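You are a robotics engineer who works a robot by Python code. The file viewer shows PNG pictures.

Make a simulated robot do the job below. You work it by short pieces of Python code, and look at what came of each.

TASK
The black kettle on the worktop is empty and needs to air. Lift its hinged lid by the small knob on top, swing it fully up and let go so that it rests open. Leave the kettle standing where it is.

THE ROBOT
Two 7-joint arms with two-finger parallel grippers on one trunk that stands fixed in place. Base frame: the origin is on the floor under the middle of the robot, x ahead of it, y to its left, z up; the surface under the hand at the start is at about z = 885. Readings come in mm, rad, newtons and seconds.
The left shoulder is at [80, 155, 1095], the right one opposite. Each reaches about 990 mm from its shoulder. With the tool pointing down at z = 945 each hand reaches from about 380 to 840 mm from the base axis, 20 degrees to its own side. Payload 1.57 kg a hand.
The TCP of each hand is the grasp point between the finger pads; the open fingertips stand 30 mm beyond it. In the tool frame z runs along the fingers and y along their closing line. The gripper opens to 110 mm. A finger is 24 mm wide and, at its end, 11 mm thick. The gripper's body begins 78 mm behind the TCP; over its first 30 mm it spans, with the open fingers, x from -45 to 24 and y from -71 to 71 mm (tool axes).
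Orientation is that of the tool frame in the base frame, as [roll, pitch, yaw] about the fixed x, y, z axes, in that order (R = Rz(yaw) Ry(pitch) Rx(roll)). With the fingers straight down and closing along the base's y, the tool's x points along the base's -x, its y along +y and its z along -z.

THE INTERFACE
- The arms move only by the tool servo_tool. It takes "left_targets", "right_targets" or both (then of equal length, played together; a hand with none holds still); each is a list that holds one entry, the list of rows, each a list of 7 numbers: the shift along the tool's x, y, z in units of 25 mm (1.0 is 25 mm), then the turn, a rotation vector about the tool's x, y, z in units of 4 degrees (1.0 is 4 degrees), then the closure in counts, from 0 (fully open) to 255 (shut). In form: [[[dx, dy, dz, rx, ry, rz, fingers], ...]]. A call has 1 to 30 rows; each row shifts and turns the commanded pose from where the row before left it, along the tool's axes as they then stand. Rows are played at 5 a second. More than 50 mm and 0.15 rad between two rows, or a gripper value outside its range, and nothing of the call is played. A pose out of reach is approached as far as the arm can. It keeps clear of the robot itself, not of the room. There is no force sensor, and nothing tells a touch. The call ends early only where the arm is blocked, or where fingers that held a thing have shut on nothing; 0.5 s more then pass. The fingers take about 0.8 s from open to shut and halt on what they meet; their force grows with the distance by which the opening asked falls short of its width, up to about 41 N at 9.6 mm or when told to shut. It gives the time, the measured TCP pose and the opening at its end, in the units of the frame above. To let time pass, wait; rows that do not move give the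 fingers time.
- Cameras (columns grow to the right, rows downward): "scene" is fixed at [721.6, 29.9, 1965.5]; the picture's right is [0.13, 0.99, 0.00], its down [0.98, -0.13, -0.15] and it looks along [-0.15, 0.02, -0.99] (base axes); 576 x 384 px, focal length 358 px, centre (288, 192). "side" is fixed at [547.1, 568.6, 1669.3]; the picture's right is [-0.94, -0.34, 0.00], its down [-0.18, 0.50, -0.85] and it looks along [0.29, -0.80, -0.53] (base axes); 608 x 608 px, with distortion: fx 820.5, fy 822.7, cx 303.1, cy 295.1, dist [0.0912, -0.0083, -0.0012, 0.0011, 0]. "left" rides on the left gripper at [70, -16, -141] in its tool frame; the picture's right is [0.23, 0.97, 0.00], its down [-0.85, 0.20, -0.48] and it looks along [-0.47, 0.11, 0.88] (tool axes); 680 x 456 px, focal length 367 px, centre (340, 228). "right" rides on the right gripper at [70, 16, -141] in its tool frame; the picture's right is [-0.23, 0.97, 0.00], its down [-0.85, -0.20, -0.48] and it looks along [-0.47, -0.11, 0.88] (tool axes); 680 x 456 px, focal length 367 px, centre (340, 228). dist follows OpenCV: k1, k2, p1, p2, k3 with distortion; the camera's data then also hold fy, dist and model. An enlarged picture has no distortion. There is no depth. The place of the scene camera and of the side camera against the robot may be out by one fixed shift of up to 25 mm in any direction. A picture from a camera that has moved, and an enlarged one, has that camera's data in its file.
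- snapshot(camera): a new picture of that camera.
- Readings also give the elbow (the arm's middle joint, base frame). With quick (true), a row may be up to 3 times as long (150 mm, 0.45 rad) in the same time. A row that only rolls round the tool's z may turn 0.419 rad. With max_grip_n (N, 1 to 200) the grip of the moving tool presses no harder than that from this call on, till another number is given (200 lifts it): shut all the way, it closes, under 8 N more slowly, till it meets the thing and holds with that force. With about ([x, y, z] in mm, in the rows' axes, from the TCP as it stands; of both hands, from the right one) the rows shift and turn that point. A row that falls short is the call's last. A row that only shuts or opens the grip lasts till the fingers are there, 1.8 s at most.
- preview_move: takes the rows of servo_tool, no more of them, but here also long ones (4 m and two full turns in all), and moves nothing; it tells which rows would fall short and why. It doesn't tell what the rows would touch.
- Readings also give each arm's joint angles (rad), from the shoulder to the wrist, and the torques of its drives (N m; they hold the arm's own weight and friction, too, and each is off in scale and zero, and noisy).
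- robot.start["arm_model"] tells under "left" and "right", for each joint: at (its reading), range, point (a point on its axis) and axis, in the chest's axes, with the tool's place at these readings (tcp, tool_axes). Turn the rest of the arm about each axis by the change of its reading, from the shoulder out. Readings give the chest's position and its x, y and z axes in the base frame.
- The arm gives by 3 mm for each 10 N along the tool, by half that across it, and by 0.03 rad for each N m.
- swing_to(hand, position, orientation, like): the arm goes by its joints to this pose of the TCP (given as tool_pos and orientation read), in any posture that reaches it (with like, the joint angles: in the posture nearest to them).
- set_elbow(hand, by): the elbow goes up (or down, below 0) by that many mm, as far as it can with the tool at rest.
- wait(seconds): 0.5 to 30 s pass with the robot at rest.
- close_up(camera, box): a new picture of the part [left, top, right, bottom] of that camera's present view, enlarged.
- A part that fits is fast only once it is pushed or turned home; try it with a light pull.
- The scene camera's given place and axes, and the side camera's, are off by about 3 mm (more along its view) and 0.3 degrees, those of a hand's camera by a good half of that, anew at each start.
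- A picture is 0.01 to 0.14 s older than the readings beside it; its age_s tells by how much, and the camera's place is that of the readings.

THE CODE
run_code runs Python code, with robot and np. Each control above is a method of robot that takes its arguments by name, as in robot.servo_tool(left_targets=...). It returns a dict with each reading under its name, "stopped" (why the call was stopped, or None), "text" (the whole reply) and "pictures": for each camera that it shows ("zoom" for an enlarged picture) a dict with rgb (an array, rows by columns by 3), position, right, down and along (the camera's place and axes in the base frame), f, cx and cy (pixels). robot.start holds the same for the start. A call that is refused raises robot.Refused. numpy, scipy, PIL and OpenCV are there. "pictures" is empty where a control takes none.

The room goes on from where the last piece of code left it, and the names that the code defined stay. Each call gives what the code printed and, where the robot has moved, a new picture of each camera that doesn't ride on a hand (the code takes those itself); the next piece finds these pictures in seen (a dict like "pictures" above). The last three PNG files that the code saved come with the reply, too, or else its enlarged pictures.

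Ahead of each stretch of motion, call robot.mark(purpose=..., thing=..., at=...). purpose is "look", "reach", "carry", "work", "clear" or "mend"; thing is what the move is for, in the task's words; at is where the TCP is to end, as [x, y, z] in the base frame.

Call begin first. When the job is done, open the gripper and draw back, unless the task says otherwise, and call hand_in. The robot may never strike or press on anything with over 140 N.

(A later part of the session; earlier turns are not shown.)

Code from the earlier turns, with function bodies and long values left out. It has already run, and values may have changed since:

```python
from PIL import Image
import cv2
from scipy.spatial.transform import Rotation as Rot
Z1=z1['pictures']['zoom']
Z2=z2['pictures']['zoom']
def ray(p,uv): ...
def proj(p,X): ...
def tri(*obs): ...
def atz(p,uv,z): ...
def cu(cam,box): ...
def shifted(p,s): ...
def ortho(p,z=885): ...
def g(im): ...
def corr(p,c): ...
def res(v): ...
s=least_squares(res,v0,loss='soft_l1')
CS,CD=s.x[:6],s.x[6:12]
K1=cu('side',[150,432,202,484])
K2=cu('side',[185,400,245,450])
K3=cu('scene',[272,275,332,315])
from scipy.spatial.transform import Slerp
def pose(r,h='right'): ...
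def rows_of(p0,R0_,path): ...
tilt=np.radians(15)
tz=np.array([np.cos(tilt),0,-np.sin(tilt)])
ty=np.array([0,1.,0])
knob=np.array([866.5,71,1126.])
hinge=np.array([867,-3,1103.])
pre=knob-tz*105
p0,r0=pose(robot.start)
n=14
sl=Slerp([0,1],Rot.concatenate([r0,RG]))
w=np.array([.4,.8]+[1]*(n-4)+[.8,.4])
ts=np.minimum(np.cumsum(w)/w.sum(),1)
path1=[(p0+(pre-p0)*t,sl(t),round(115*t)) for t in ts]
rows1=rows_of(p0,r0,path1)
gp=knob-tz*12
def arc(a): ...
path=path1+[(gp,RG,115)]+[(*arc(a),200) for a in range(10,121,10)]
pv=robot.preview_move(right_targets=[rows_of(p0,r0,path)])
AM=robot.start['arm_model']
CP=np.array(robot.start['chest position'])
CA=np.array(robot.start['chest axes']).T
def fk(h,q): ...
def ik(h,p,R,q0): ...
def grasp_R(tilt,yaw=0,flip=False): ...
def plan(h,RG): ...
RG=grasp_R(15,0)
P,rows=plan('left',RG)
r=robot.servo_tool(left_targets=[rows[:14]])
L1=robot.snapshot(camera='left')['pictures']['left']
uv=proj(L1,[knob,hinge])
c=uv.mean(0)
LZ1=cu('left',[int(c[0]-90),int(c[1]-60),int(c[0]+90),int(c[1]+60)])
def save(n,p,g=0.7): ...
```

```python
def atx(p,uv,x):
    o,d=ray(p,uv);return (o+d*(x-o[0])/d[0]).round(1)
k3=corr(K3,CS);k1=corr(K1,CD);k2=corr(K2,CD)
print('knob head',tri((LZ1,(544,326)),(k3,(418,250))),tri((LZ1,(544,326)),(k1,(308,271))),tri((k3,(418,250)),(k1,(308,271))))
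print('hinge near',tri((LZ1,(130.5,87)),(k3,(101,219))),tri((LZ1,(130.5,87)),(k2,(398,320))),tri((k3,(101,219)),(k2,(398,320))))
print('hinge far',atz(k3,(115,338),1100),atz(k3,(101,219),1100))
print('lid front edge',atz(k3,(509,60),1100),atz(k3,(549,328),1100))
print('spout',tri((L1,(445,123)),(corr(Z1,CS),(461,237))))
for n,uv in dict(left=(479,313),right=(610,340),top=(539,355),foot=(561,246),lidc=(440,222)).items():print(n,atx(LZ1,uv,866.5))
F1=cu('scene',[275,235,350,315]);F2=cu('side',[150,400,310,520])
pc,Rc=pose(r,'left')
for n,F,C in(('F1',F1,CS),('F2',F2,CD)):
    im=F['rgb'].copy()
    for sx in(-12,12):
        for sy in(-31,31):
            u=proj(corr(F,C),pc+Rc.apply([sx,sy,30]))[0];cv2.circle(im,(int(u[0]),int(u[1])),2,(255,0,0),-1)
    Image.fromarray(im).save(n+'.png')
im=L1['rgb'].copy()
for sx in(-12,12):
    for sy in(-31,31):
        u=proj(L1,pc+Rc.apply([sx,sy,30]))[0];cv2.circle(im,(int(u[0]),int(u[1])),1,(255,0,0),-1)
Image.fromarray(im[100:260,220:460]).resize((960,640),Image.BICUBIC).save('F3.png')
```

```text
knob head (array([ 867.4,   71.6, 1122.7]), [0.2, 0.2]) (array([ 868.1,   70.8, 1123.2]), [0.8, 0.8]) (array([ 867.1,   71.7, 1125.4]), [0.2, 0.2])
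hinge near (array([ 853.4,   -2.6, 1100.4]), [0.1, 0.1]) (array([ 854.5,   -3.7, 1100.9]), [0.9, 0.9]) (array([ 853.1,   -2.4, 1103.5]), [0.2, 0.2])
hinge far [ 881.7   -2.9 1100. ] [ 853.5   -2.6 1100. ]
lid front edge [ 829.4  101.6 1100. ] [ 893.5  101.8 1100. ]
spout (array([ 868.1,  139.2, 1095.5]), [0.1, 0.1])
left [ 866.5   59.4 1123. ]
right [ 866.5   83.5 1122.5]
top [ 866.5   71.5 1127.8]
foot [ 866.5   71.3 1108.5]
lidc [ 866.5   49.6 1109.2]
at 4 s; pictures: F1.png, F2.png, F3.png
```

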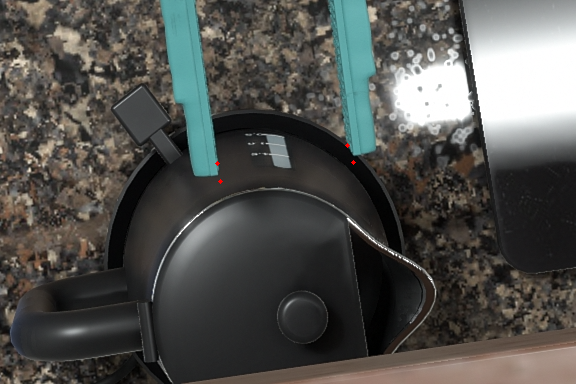

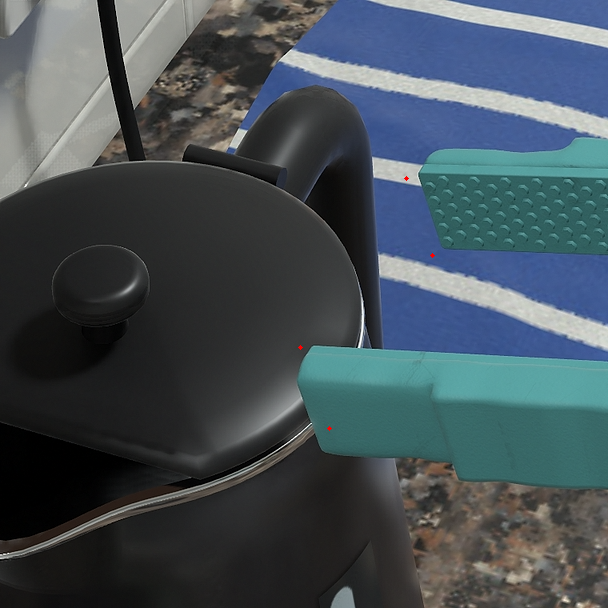

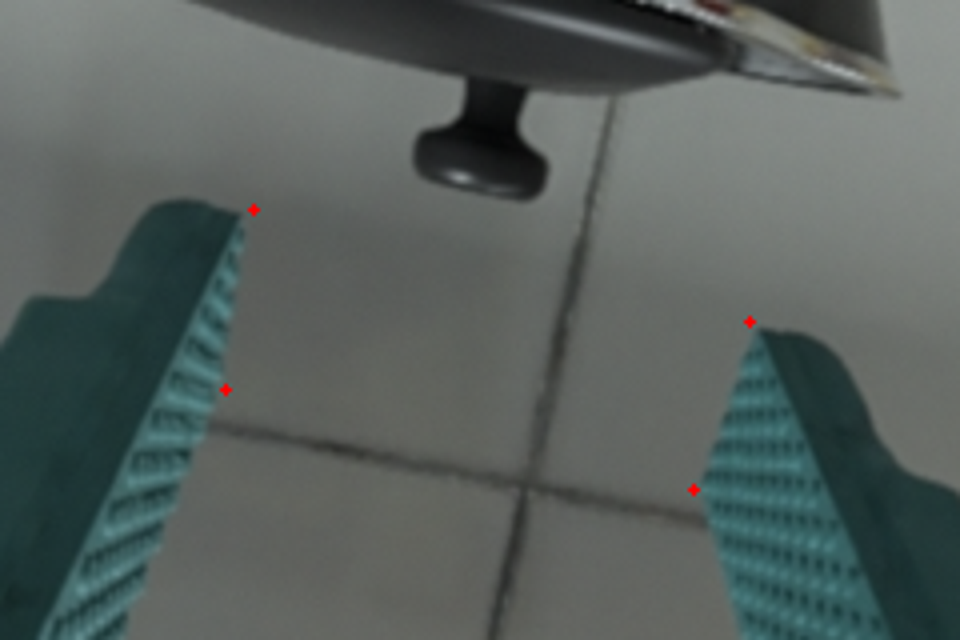

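```python
knob=np.array([868.5,71.3,1122.7]);hinge=np.array([868.,-2.8,1100.4])
tz=RG.apply([0,0,1]);gp=knob+[0,0,4.8]-tz*11
cp=P[13][0]
w=np.cumsum([.6,1,1,1,.8,.5,.25]);w/=w[-1]
path=[(cp+(gp-cp)*t,RG,round(115+45*t)) for t in w]
robot.mark(purpose='reach',thing='knob of the kettle lid',at=[float(x) for x in gp])
r=robot.servo_tool(left_targets=[rows_of(cp,RG,path)]);print(r['text']);print(gp)
pc,Rc=pose(r,'left');print(np.degrees((Rc*RG.inv()).as_rotvec()))
L2=robot.snapshot(camera='left')['pictures']['left']
LZ2=cu('left',[140,80,440,280]);save('L2',L2);save('LZ2',LZ2);print(proj(LZ2,[knob,hinge-[14,0,0]]))
save('F2',cu('side',[110,390,290,570]))
```

```text
time: 6.0
left_tool_pos: [858.0, 72.8, 1130.6]
left_orientation: [-3.137, 1.305, -3.132]
left_gripper_width: 41.0
left_joint angles: [-0.068, 0.642, 0.161, 1.669, -2.63, 0.552, 2.501]
left_joint torques: [-3.6, -23.13, 3.0, -5.23, -0.7, 0.97, 0.27]
left_elbow: [345.0, 177.6, 1384.1]
right_tool_pos: [487.3, -159.9, 1335.6]
right_orientation: [3.141, -0.001, 3.141]
right_gripper_width: 110.0
right_joint angles: [-0.178, 0.086, 0.0, 1.328, -0.161, 1.754, 0.152]
right_joint torques: [-2.62, -8.9, 2.6, -8.73, 0.09, 0.02, -0.06]
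right_elbow: [148.1, -201.8, 1480.0]
left joints allow a turn about the tool's z of: [5.934, -2.094]
chest position: [84.6, -1.7, 1095.1]
chest axes: [[1.0, 0.0, -0.0033], [0.0, 1.0, 0.0002], [0.0033, -0.0002, 1.0]]
[ 857.875   71.3   1130.347]
[-0.07   0.229  0.296]
[[456.98  254.846]
 [ 60.42   44.626]]
at 6 s; pictures: scene, side, L2.png, LZ2.png, F2.png
```

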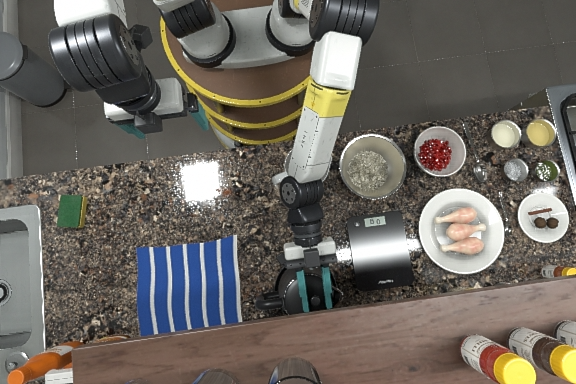

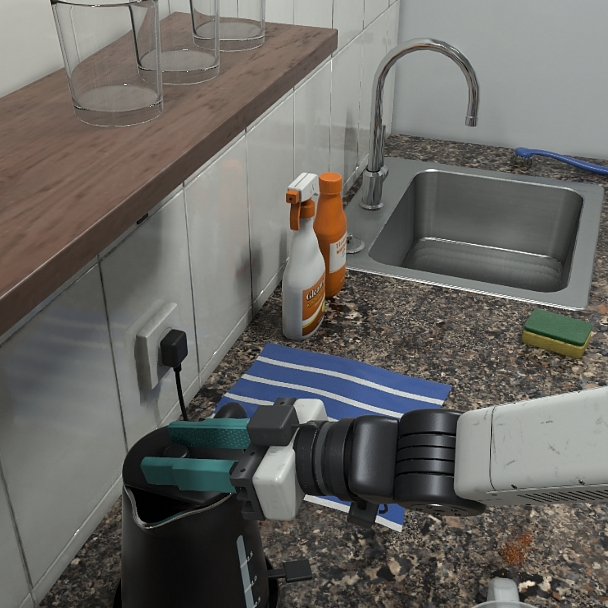

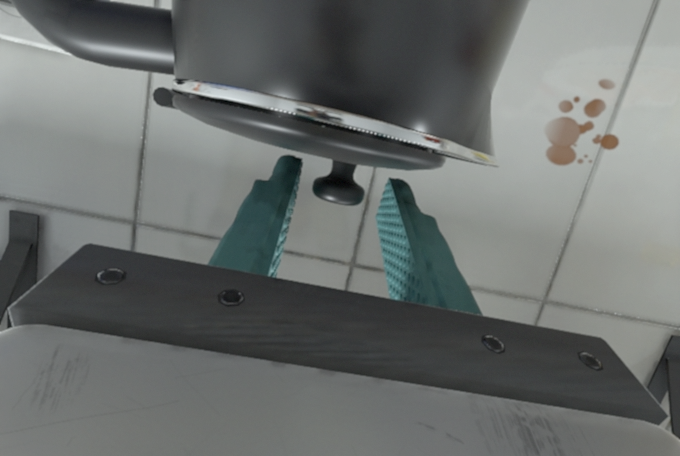

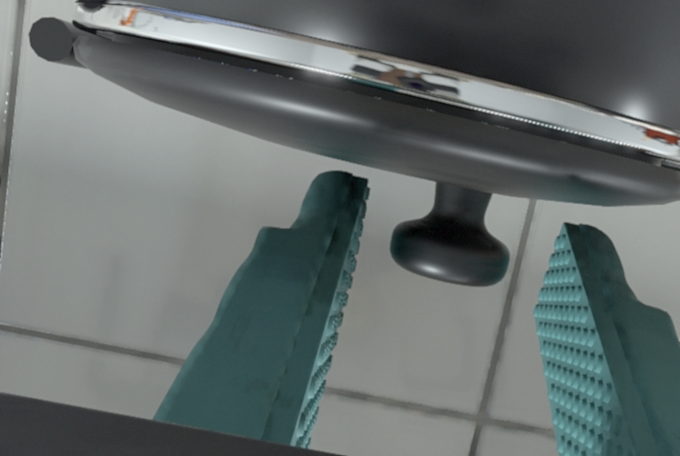

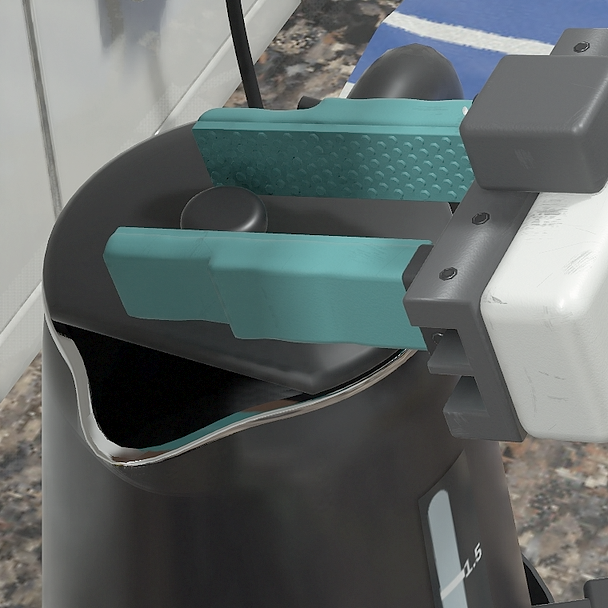

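```python
kk=atx(LZ2,(450,252),868.5);hh=atx(LZ2,(51,38.5),854.3);print(kk,hh,kk-pc,hh-pc)
gp2=gp+[0,-2.6,-0.6]
robot.mark(purpose='reach',thing='knob of the kettle lid',at=[float(x) for x in gp2])
r=robot.servo_tool(left_targets=[rows_of(gp,RG,[(gp2,RG,175),(gp2,RG,255)])],max_grip_n=15);print(r['text']);print(gp2)
pc,Rc=pose(r,'left');print(np.degrees((Rc*RG.inv()).as_rotvec()))
LZ3=cu('left',[140,80,440,280]);save('LZ3',LZ3);print(proj(LZ3,[kk,hh]))
F3=cu('side',[100,385,290,575]);save('F3',F3,1)
```

```text
[ 868.5   69.8 1122.4] [ 854.3   -4.5 1099.8] [10.5 -3.  -8.2] [ -3.7 -77.3 -30.8]
time: 8.2
left_tool_pos: [857.0, 70.3, 1130.8]
left_orientation: [-3.137, 1.307, -3.133]
left_gripper_width: 23.0
left_joint angles: [-0.07, 0.646, 0.162, 1.67, -2.628, 0.559, 2.499]
left_joint torques: [-4.66, -23.54, 2.96, -6.09, -0.6, 0.78, 0.18]
left_elbow: [346.2, 178.2, 1384.4]
right_tool_pos: [487.3, -159.9, 1335.6]
right_orientation: [3.141, -0.001, 3.141]
right_gripper_width: 110.0
right_joint angles: [-0.178, 0.086, 0.0, 1.328, -0.161, 1.754, 0.15]
right_joint torques: [-2.54, -8.92, 2.61, -8.29, 0.07, -0.01, -0.04]
right_elbow: [151.6, -207.0, 1482.6]
left joints allow a turn about the tool's z of: [5.934, -2.094]
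chest position: [84.5, -1.6, 1095.1]
chest axes: [[1.0, 0.0, -0.0032], [0.0, 1.0, 0.0001], [0.0032, -0.0001, 1.0]]
[ 857.875   68.7   1129.747]
[-0.069  0.114  0.238]
[[457.289 261.686]
 [ 61.576  50.257]]
at 8 s; pictures: scene, side, LZ3.png, F3.png
```

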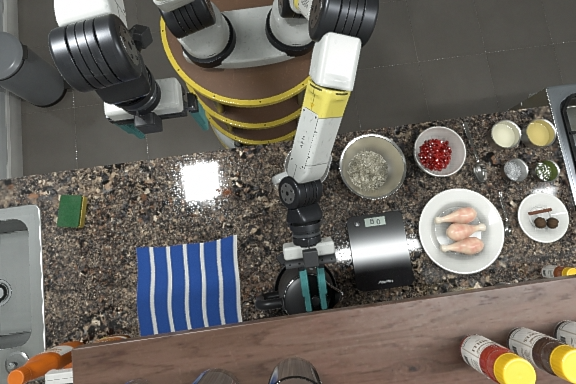

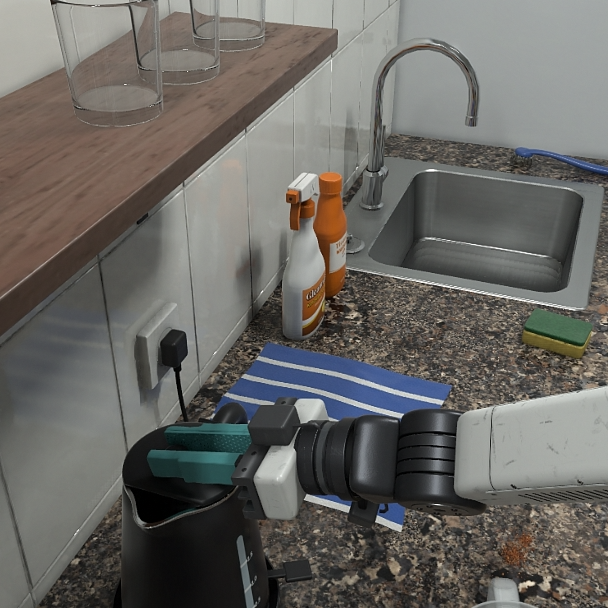

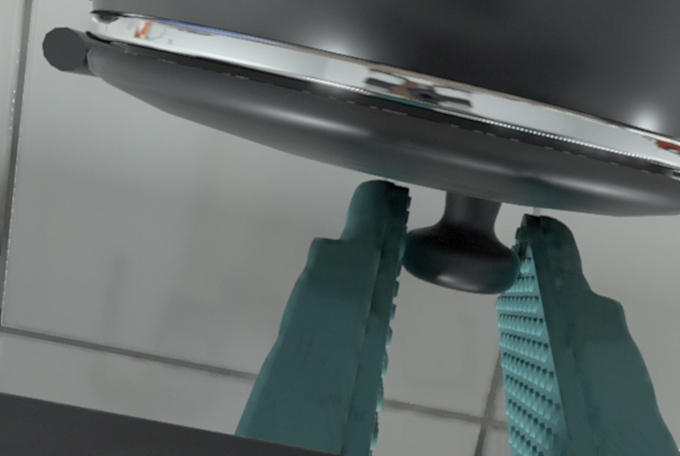

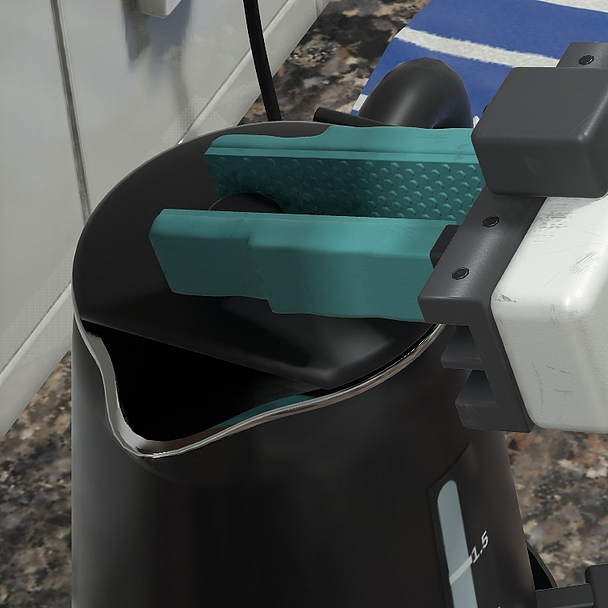

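```python
hh=atx(LZ3,(65.5,49),854.0);print(hh-pc)
hc=gp2+(hh-pc)
def arc(a):
    Q=Rot.from_rotvec([np.radians(a),0,0]);return hc+Q.apply(gp2-hc),Q*RG
angs=[2,5.5,10,15,20,25,30,35,40,45,50,55,60,65,70,74.5,78,80]
rows=rows_of(gp2,RG,[(*arc(a),255) for a in angs])
pv=robot.preview_move(left_targets=[rows_of(gp2,RG,[(*arc(a),255) for a in angs+[90,100,110,120]])]);print(pv['text'])
if 'every row' in pv['text']:
    robot.mark(purpose='work',thing='kettle lid',at=[float(x) for x in arc(80)[0]])
    r=robot.servo_tool(left_targets=[rows]);print(r['text']);print(arc(80)[0])
    pc,Rc=pose(r,'left');print(np.degrees((Rc*RG.inv()).as_rotvec()))
    LZ4=cu('left',[140,80,440,280]);save('LZ4',LZ4)
    L4=robot.snapshot(camera='left')['pictures']['left'];save('L4',L4)
    F4=cu('side',[100,385,290,575]);save('F4',F4,1)
```

```text
[ -3.  -74.1 -31.4]
every row is in reach
time: 12.2
left_tool_pos: [858.0, -22.5, 1178.8]
left_orientation: [1.615, 0.161, 1.834]
left_gripper_width: 23.0
left_joint angles: [-0.679, 0.815, -0.384, 1.491, -2.128, 0.782, 1.077]
left_joint torques: [-5.32, -24.1, -0.91, -6.34, -0.94, 0.49, 0.42]
left_elbow: [329.8, 13.0, 1362.3]
right_tool_pos: [487.2, -160.4, 1335.6]
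right_orientation: [3.141, -0.001, 3.141]
right_gripper_width: 110.0
right_joint angles: [-0.178, 0.086, 0.0, 1.328, -0.161, 1.754, 0.152]
right_joint torques: [-2.43, -9.0, 2.48, -8.39, 0.09, -0.04, -0.06]
right_elbow: [151.6, -207.0, 1482.6]
left joints allow a turn about the tool's z of: [0.524, -2.094]
chest position: [84.5, -2.2, 1095.1]
chest axes: [[1.0, 0.0001, -0.0032], [-0.0001, 1.0, 0.0006], [0.0032, -0.0006, 1.0]]
[ 857.875  -23.456 1176.774]
[80.437 -0.059 -0.131]
at 12 s; pictures: scene, side, LZ4.png, L4.png, F4.png
```

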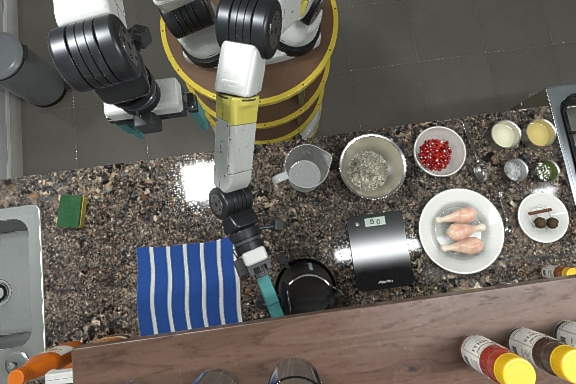

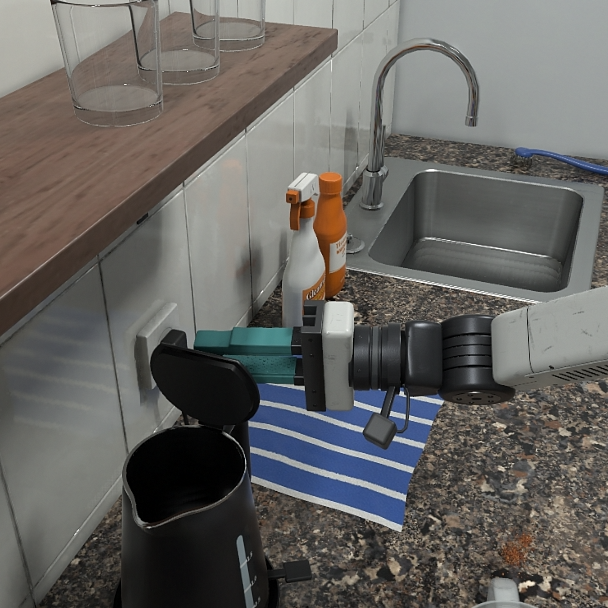

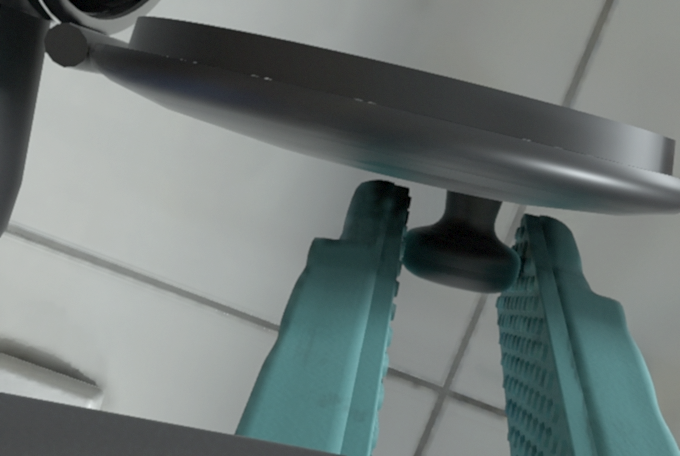

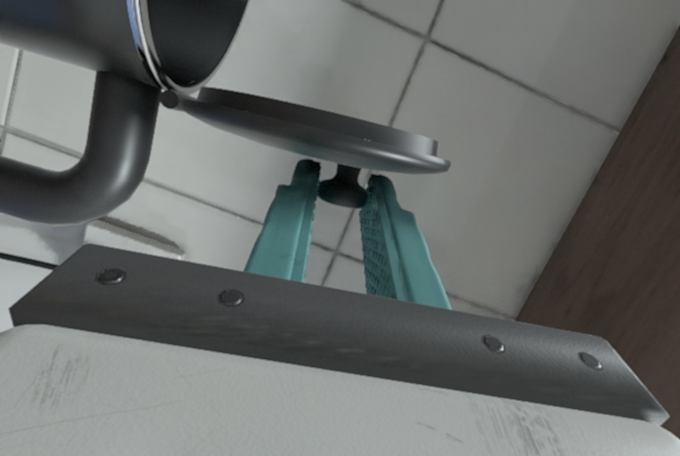

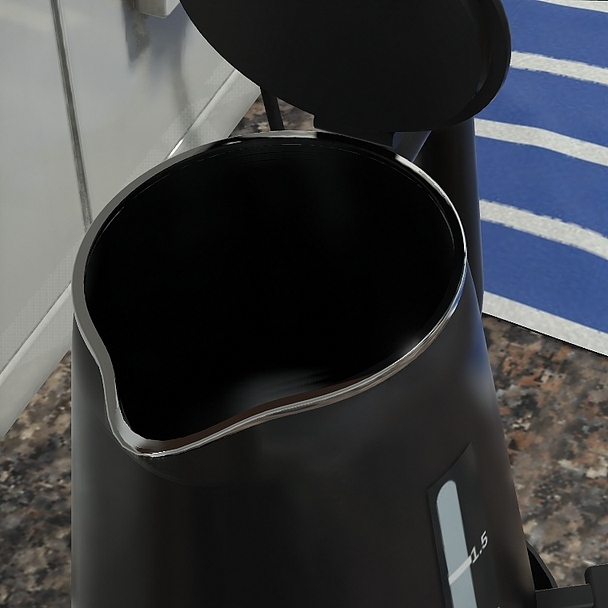

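```python
def track(ref,im,c,h=30,s=45):
    a=cv2.cvtColor(ref['rgb'],cv2.COLOR_RGB2GRAY);b=cv2.cvtColor(im['rgb'],cv2.COLOR_RGB2GRAY)
    x,y=c;t=a[y-h:y+h,x-h:x+h];x0,y0=max(0,x-h-s),max(0,y-h-s)
    m=cv2.matchTemplate(b[y0:y+h+s,x0:x+h+s],t,cv2.TM_CCOEFF_NORMED);i,j=np.unravel_index(m.argmax(),m.shape)
    return int(j+x0-(x-h)),int(i+y0-(y-h)),round(float(m.max()),2)
def check():
    F=cu('side',[100,385,290,575]);H=cu('left',[140,80,440,280]);S=cu('scene',[245,240,360,330])
    o=dict(spout=track(Z2,F,(145,445)),mark=track(Z2,F,(455,500)),top=track(Z1,S,(445,225),22),hinge=track(LZ4,H,(85,50),28,30),knob=track(LZ4,H,(465,265),35,30))
    print(o);return o,F,H,S
check()
cur=80
def swing(angs):
    global cur,r,pc,Rc
    robot.mark(purpose='work',thing='kettle lid',at=[float(x) for x in arc(angs[-1])[0]])
    r=robot.servo_tool(left_targets=[rows_of(*arc(cur),[(*arc(a),255) for a in angs])]);cur=angs[-1]
    pc,Rc=pose(r,'left');print(cur,r['stopped'],pc-arc(cur)[0],np.degrees((Rc*RG.inv()).as_rotvec()),r['left_gripper_width'],r['left_joint torques'])
for angs in([83,87,91,94,96],[98.5,101]):
    swing(angs);o,F,H,S=check()
    if r['stopped'] or max(np.hypot(*o['spout'][:2]),np.hypot(*o['top'][:2]))>2.5 or np.hypot(*o['hinge'][:2])>5:break
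save('F',F,1);save('H',H);save('S',S)
```

```text
{'spout': (-1, -1, 0.99), 'mark': (-1, 0, 1.0), 'top': (0, 1, 0.84), 'hinge': (0, 0, 1.0), 'knob': (0, 0, 1.0)}
96 None [0.625 0.874 6.141] [96.161 -0.149  0.48 ] 23.1 [-4.68, -20.01, -0.42, -2.63, -0.1, -0.43, 0.13]
{'spout': (-40, 45, 0.46), 'mark': (12, -40, 0.98), 'top': (-24, 7, 0.66), 'hinge': (-26, 21, 0.65), 'knob': (-2, 3, 0.92)}
at 14 s; pictures: scene, side, F.png, H.png, S.png
```

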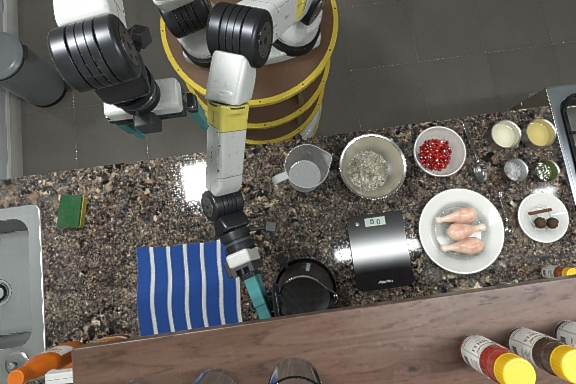

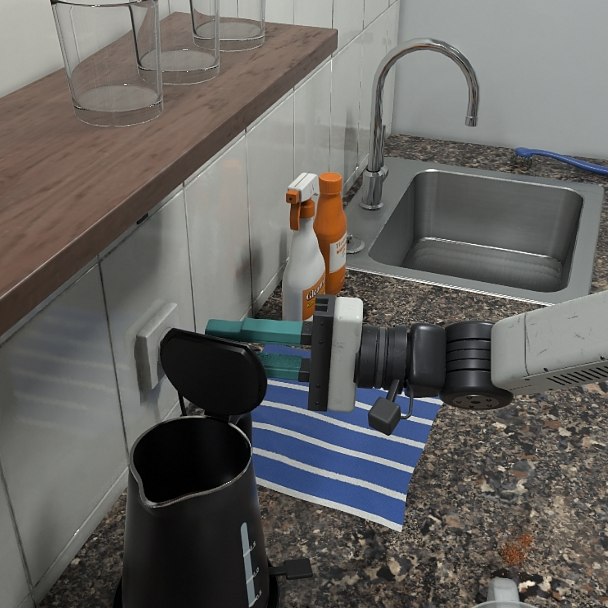

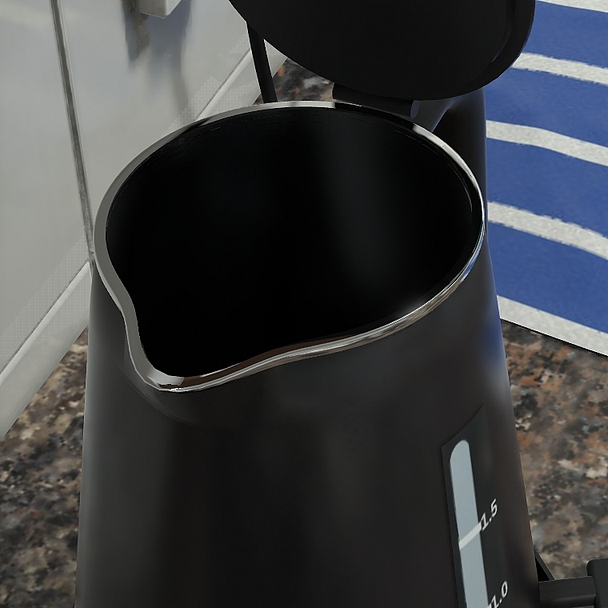

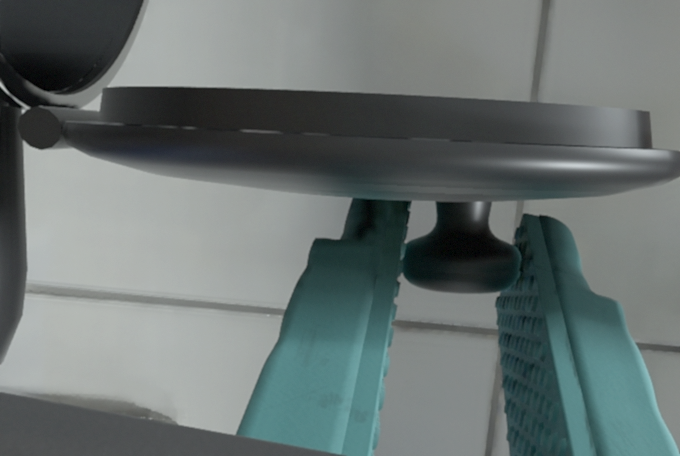

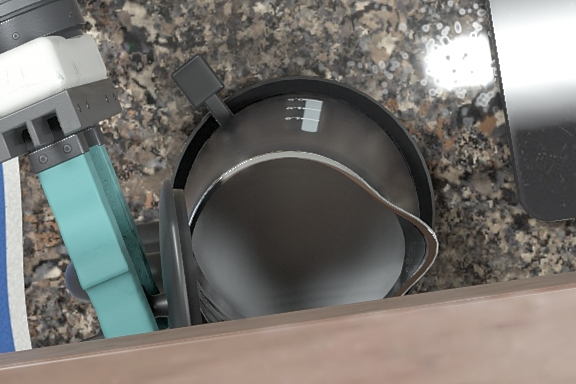

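```python
sp0=tri((corr(Z1,CS),(461,237)),(corr(Z2,CD),(140,451)))[0];sp1=tri((corr(S,CS),(437,244)),(corr(F,CD),(166,386)));print(sp0,sp1)
h4=atx(LZ4,(68,46),854);k4=atx(LZ4,(462,259),868.5)
h5=atx(H,(41,128),854);k5=atx(H,(461,261),868.5)
h3=atx(LZ3,(65.5,49),854);k3_=atx(LZ3,(461,260),868.5)
ang=lambda v:np.degrees(np.arctan2(v[2],v[1]))
for h_,k_ in((h3,k3_),(h4,k4),(h5,k5)):print(h_,k_,ang(k_-h_)-ang(k3_-h3),np.linalg.norm((k_-h_)[1:]))
piv=np.array([868,-20,905.]);print('tilt by spout',ang(sp1[0]-piv)-ang(sp0-piv),'by hinge',ang(h5-piv)-ang(h4-piv))
print('tilt by rim',ang(sp1[0]-h5)-ang(sp0-h4))
save('L5',robot.snapshot(camera='left')['pictures']['left']);save('B',cu('side',[200,500,330,608]),.6)
save('R5',cu('right',[410,190,560,290]),.6)
```

```text
[ 867.2  138.5 1100. ] (array([ 866.9,  123.4, 1110.9]), [0.7, 0.7])
[ 854.    -3.8 1099.4] [ 868.5   70.5 1121.9] 0.0 77.63208099748454
[ 854.    -5.5 1099.4] [ 868.5  -15.9 1176.6] 80.82471472207206 77.8973683766016
[ 854.   -19.  1101.6] [ 868.5  -36.2 1176.8] 86.03557963556105 77.14194708457913
tilt by spout 4.249459374805667 by hinge 3.9742752379198407
tilt by rim 3.497891855366258
at 14 s; pictures: L5.png, B.png, R5.png
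```

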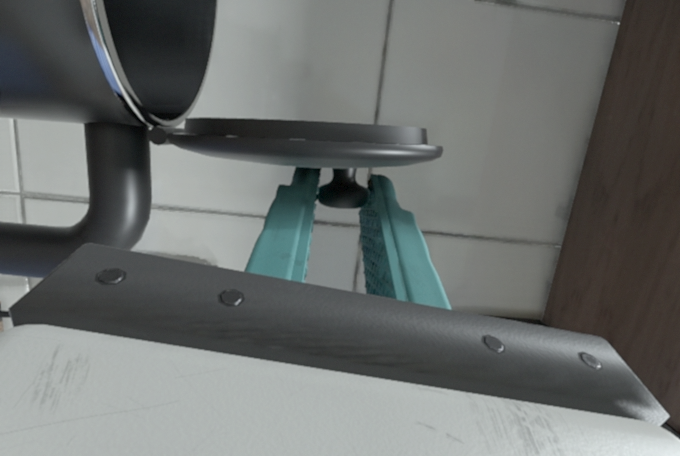

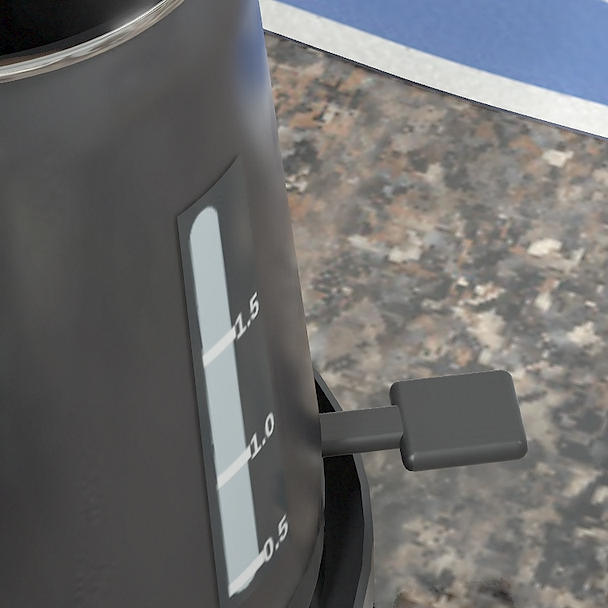

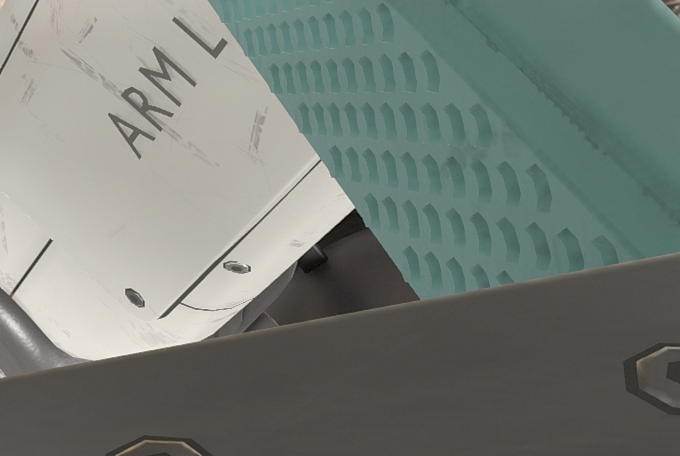

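```python
angs=[94.5,92,89.5,87,85,83.5,82.5,81.8]
robot.mark(purpose='mend',thing='kettle',at=[float(x) for x in arc(angs[-1])[0]])
r=robot.servo_tool(left_targets=[rows_of(*arc(cur),[(*arc(a),255) for a in angs])]);cur=angs[-1]
pc,Rc=pose(r,'left');print(cur,r['stopped'],pc-arc(cur)[0],np.degrees((Rc*RG.inv()).as_rotvec()),r['left_gripper_width'],r['left_joint torques'])
o,F,H,S=check()
save('F',F,1);save('H',H);save('S',S)
```

```text
81.8 None [-0.475  1.11   1.032] [82.134  0.182  0.359] 23.3 [-4.85, -22.81, -0.36, -5.84, -0.85, 0.44, 0.31]
{'spout': (2, -1, 0.96), 'mark': (1, -1, 1.0), 'top': (0, 0, 0.85), 'hinge': (-3, 2, 0.99), 'knob': (2, -5, 0.99)}
at 16 s; pictures: scene, side, F.png, H.png, S.png
```

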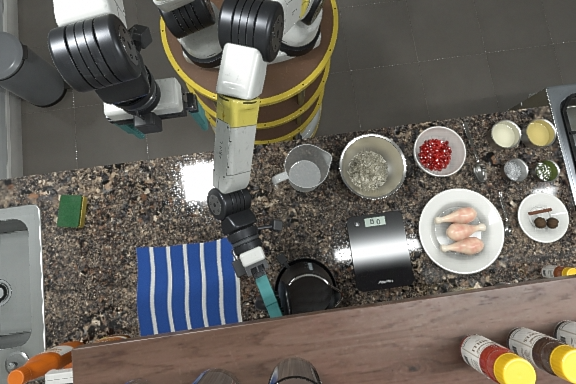

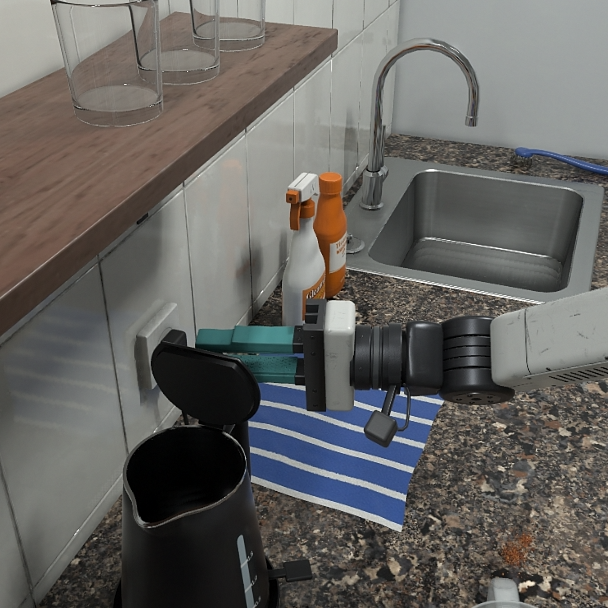

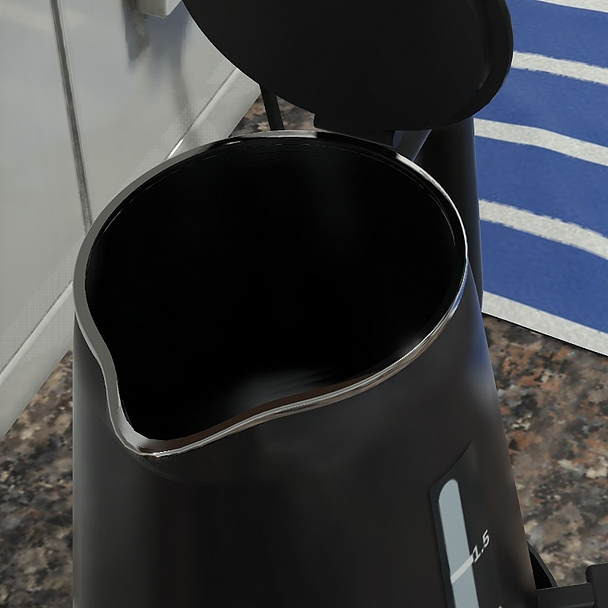

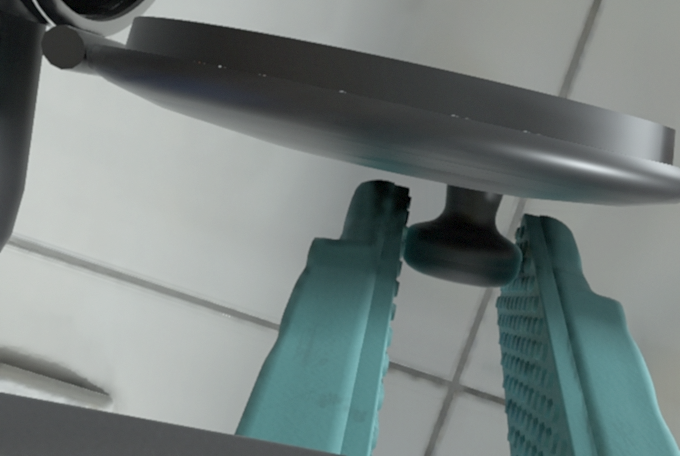

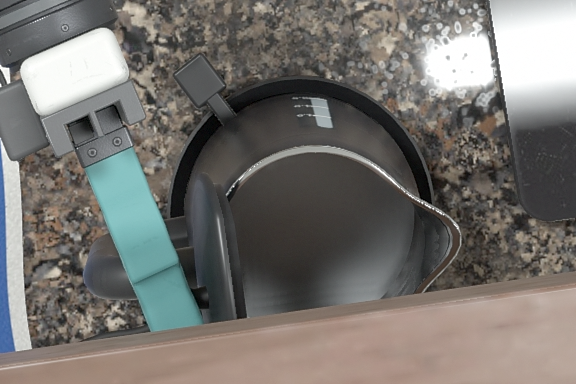

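```python
h6=atx(H,(64,48),854);k6=atx(H,(463,253),868.5);print('lid',ang(k6-h6)-ang(k3_-h3))
robot.mark(purpose='clear',thing='knob of the kettle lid',at=[float(x) for x in arc(cur)[0]])
r=robot.servo_tool(left_targets=[[[0,0,0,0,0,0,145]]]);print(r['left_gripper_width'],r['stopped'])
o,F,H,S=check();save('H',H)
```

```text
lid 81.15703197958537
47.4 None
{'spout': (2, -1, 0.98), 'mark': (1, -1, 0.99), 'top': (-1, 0, 0.86), 'hinge': (-1, -2, 0.99), 'knob': (1, -6, 0.99)}
at 17 s; pictures: scene, side, H.png
```

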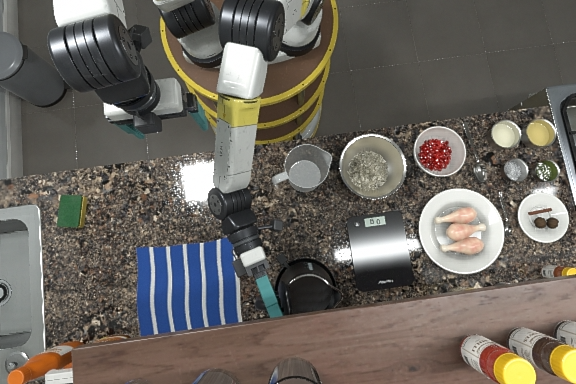

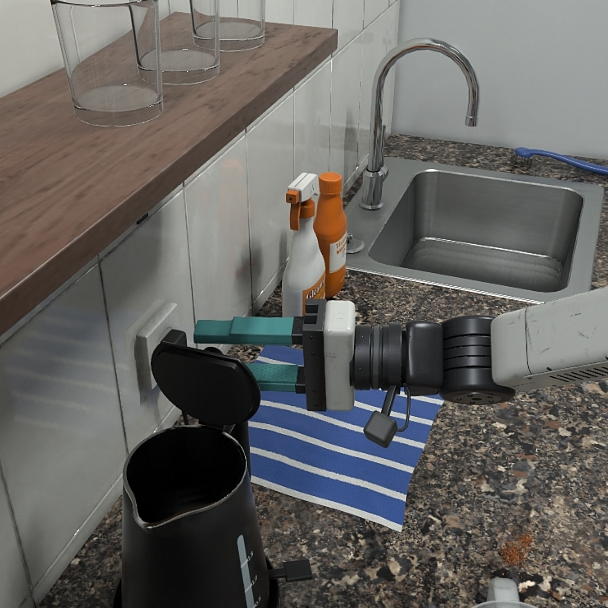

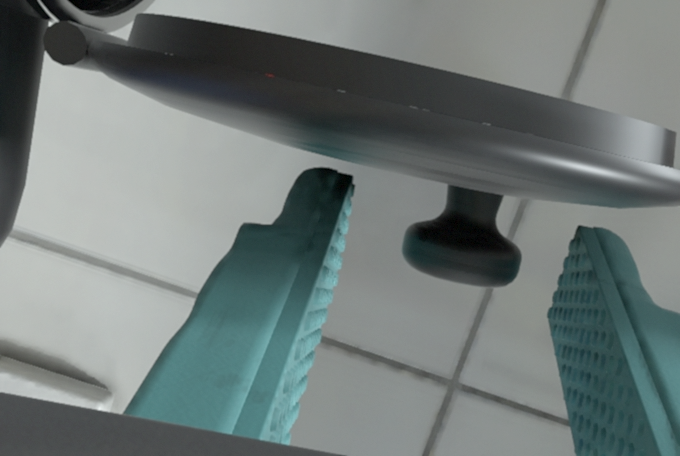

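```python
p,R=arc(cur);z=R.apply([0,0,1])
path=[(p-z*d,R,c) for d,c in((8,145),(26,145),(50,145),(78,110),(106,60),(130,10),(145,0),(150,0))]
rows=rows_of(p,R,path);pv=robot.preview_move(left_targets=[rows]);print(pv['text'])
if 'every row' in pv['text']:
    robot.mark(purpose='clear',thing='kettle lid',at=[float(x) for x in path[-1][0]])
    r=robot.servo_tool(left_targets=[rows]);print(r['text'])
    F7=cu('side',[100,385,290,575]);S7=cu('scene',[245,240,360,330])
    print('spout',track(Z2,F7,(145,445)),'lid edge',track(F,F7,(485,70)),'switch',track(Z1,S7,(200,82)))
    save('F7',cu('side',[70,325,350,605]),.8);save('S7',S7);save('L7',robot.snapshot(camera='left')['pictures']['left'])
```

```text
every row is in reach
time: 19.3
left_tool_pos: [711.9, -64.1, 1181.6]
left_orientation: [1.607, 0.131, 1.839]
left_gripper_width: 109.9
left_joint angles: [-0.857, 0.606, -0.283, 1.902, -2.082, 1.077, 1.089]
left_joint torques: [-2.98, -19.86, -0.72, -5.04, -0.84, 0.86, 0.18]
left_elbow: [253.7, 19.8, 1421.6]
right_tool_pos: [486.6, -160.0, 1335.8]
right_orientation: [3.141, -0.001, 3.141]
right_gripper_width: 110.0
right_joint angles: [-0.178, 0.087, 0.0, 1.326, -0.161, 1.754, 0.15]
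right_joint torques: [-2.42, -9.6, 2.48, -7.96, 0.07, -0.09, -0.07]
right_elbow: [151.2, -205.5, 1478.5]
left joints allow a turn about the tool's z of: [3.84, -2.094]
chest position: [83.1, -1.0, 1093.2]
chest axes: [[1.0, 0.0, -0.0028], [0.0, 1.0, 0.0008], [0.0028, -0.0008, 1.0]]
spout (2, -1, 0.98) lid edge (0, 0, 1.0) switch (0, 0, 0.89)
at 19 s; pictures: scene, side, F7.png, S7.png, L7.png
```

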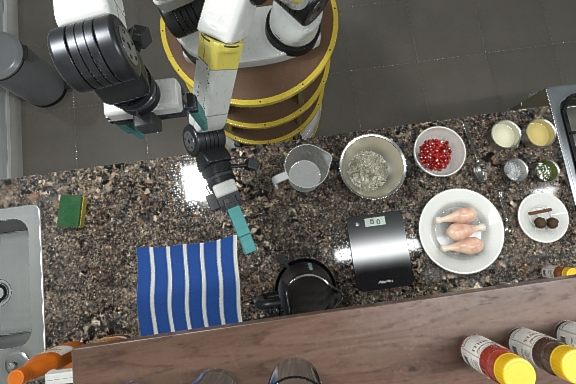

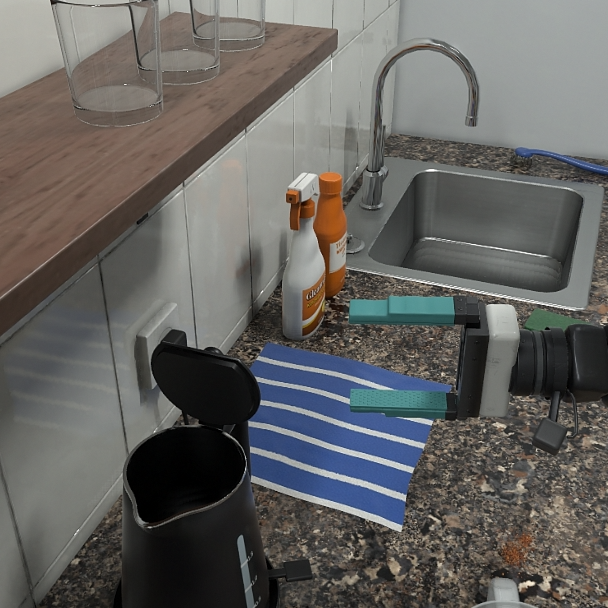

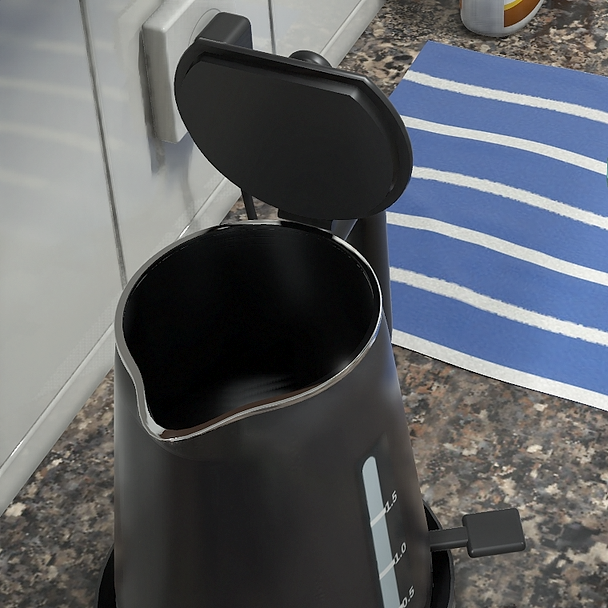

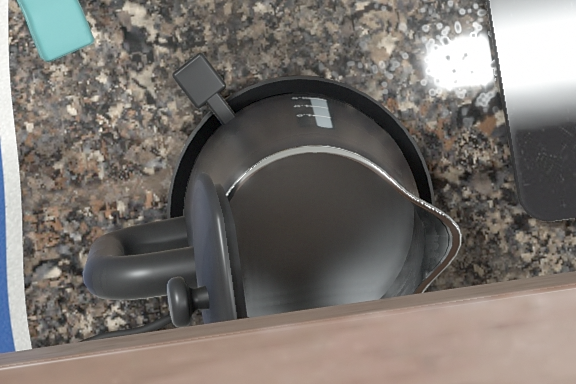

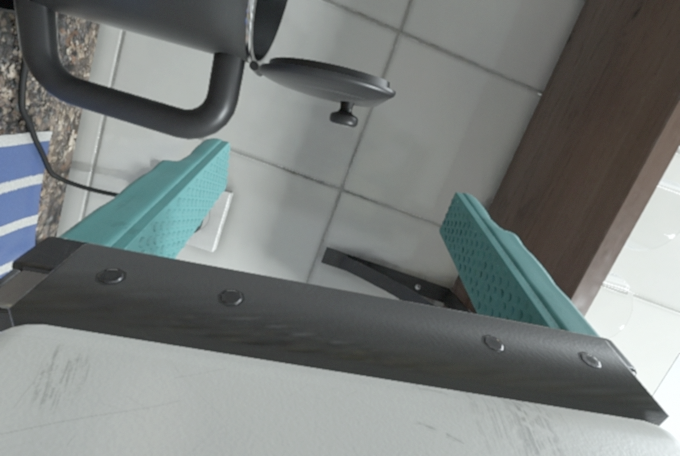

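Request:
hand_in()

```text
Handed in.
```

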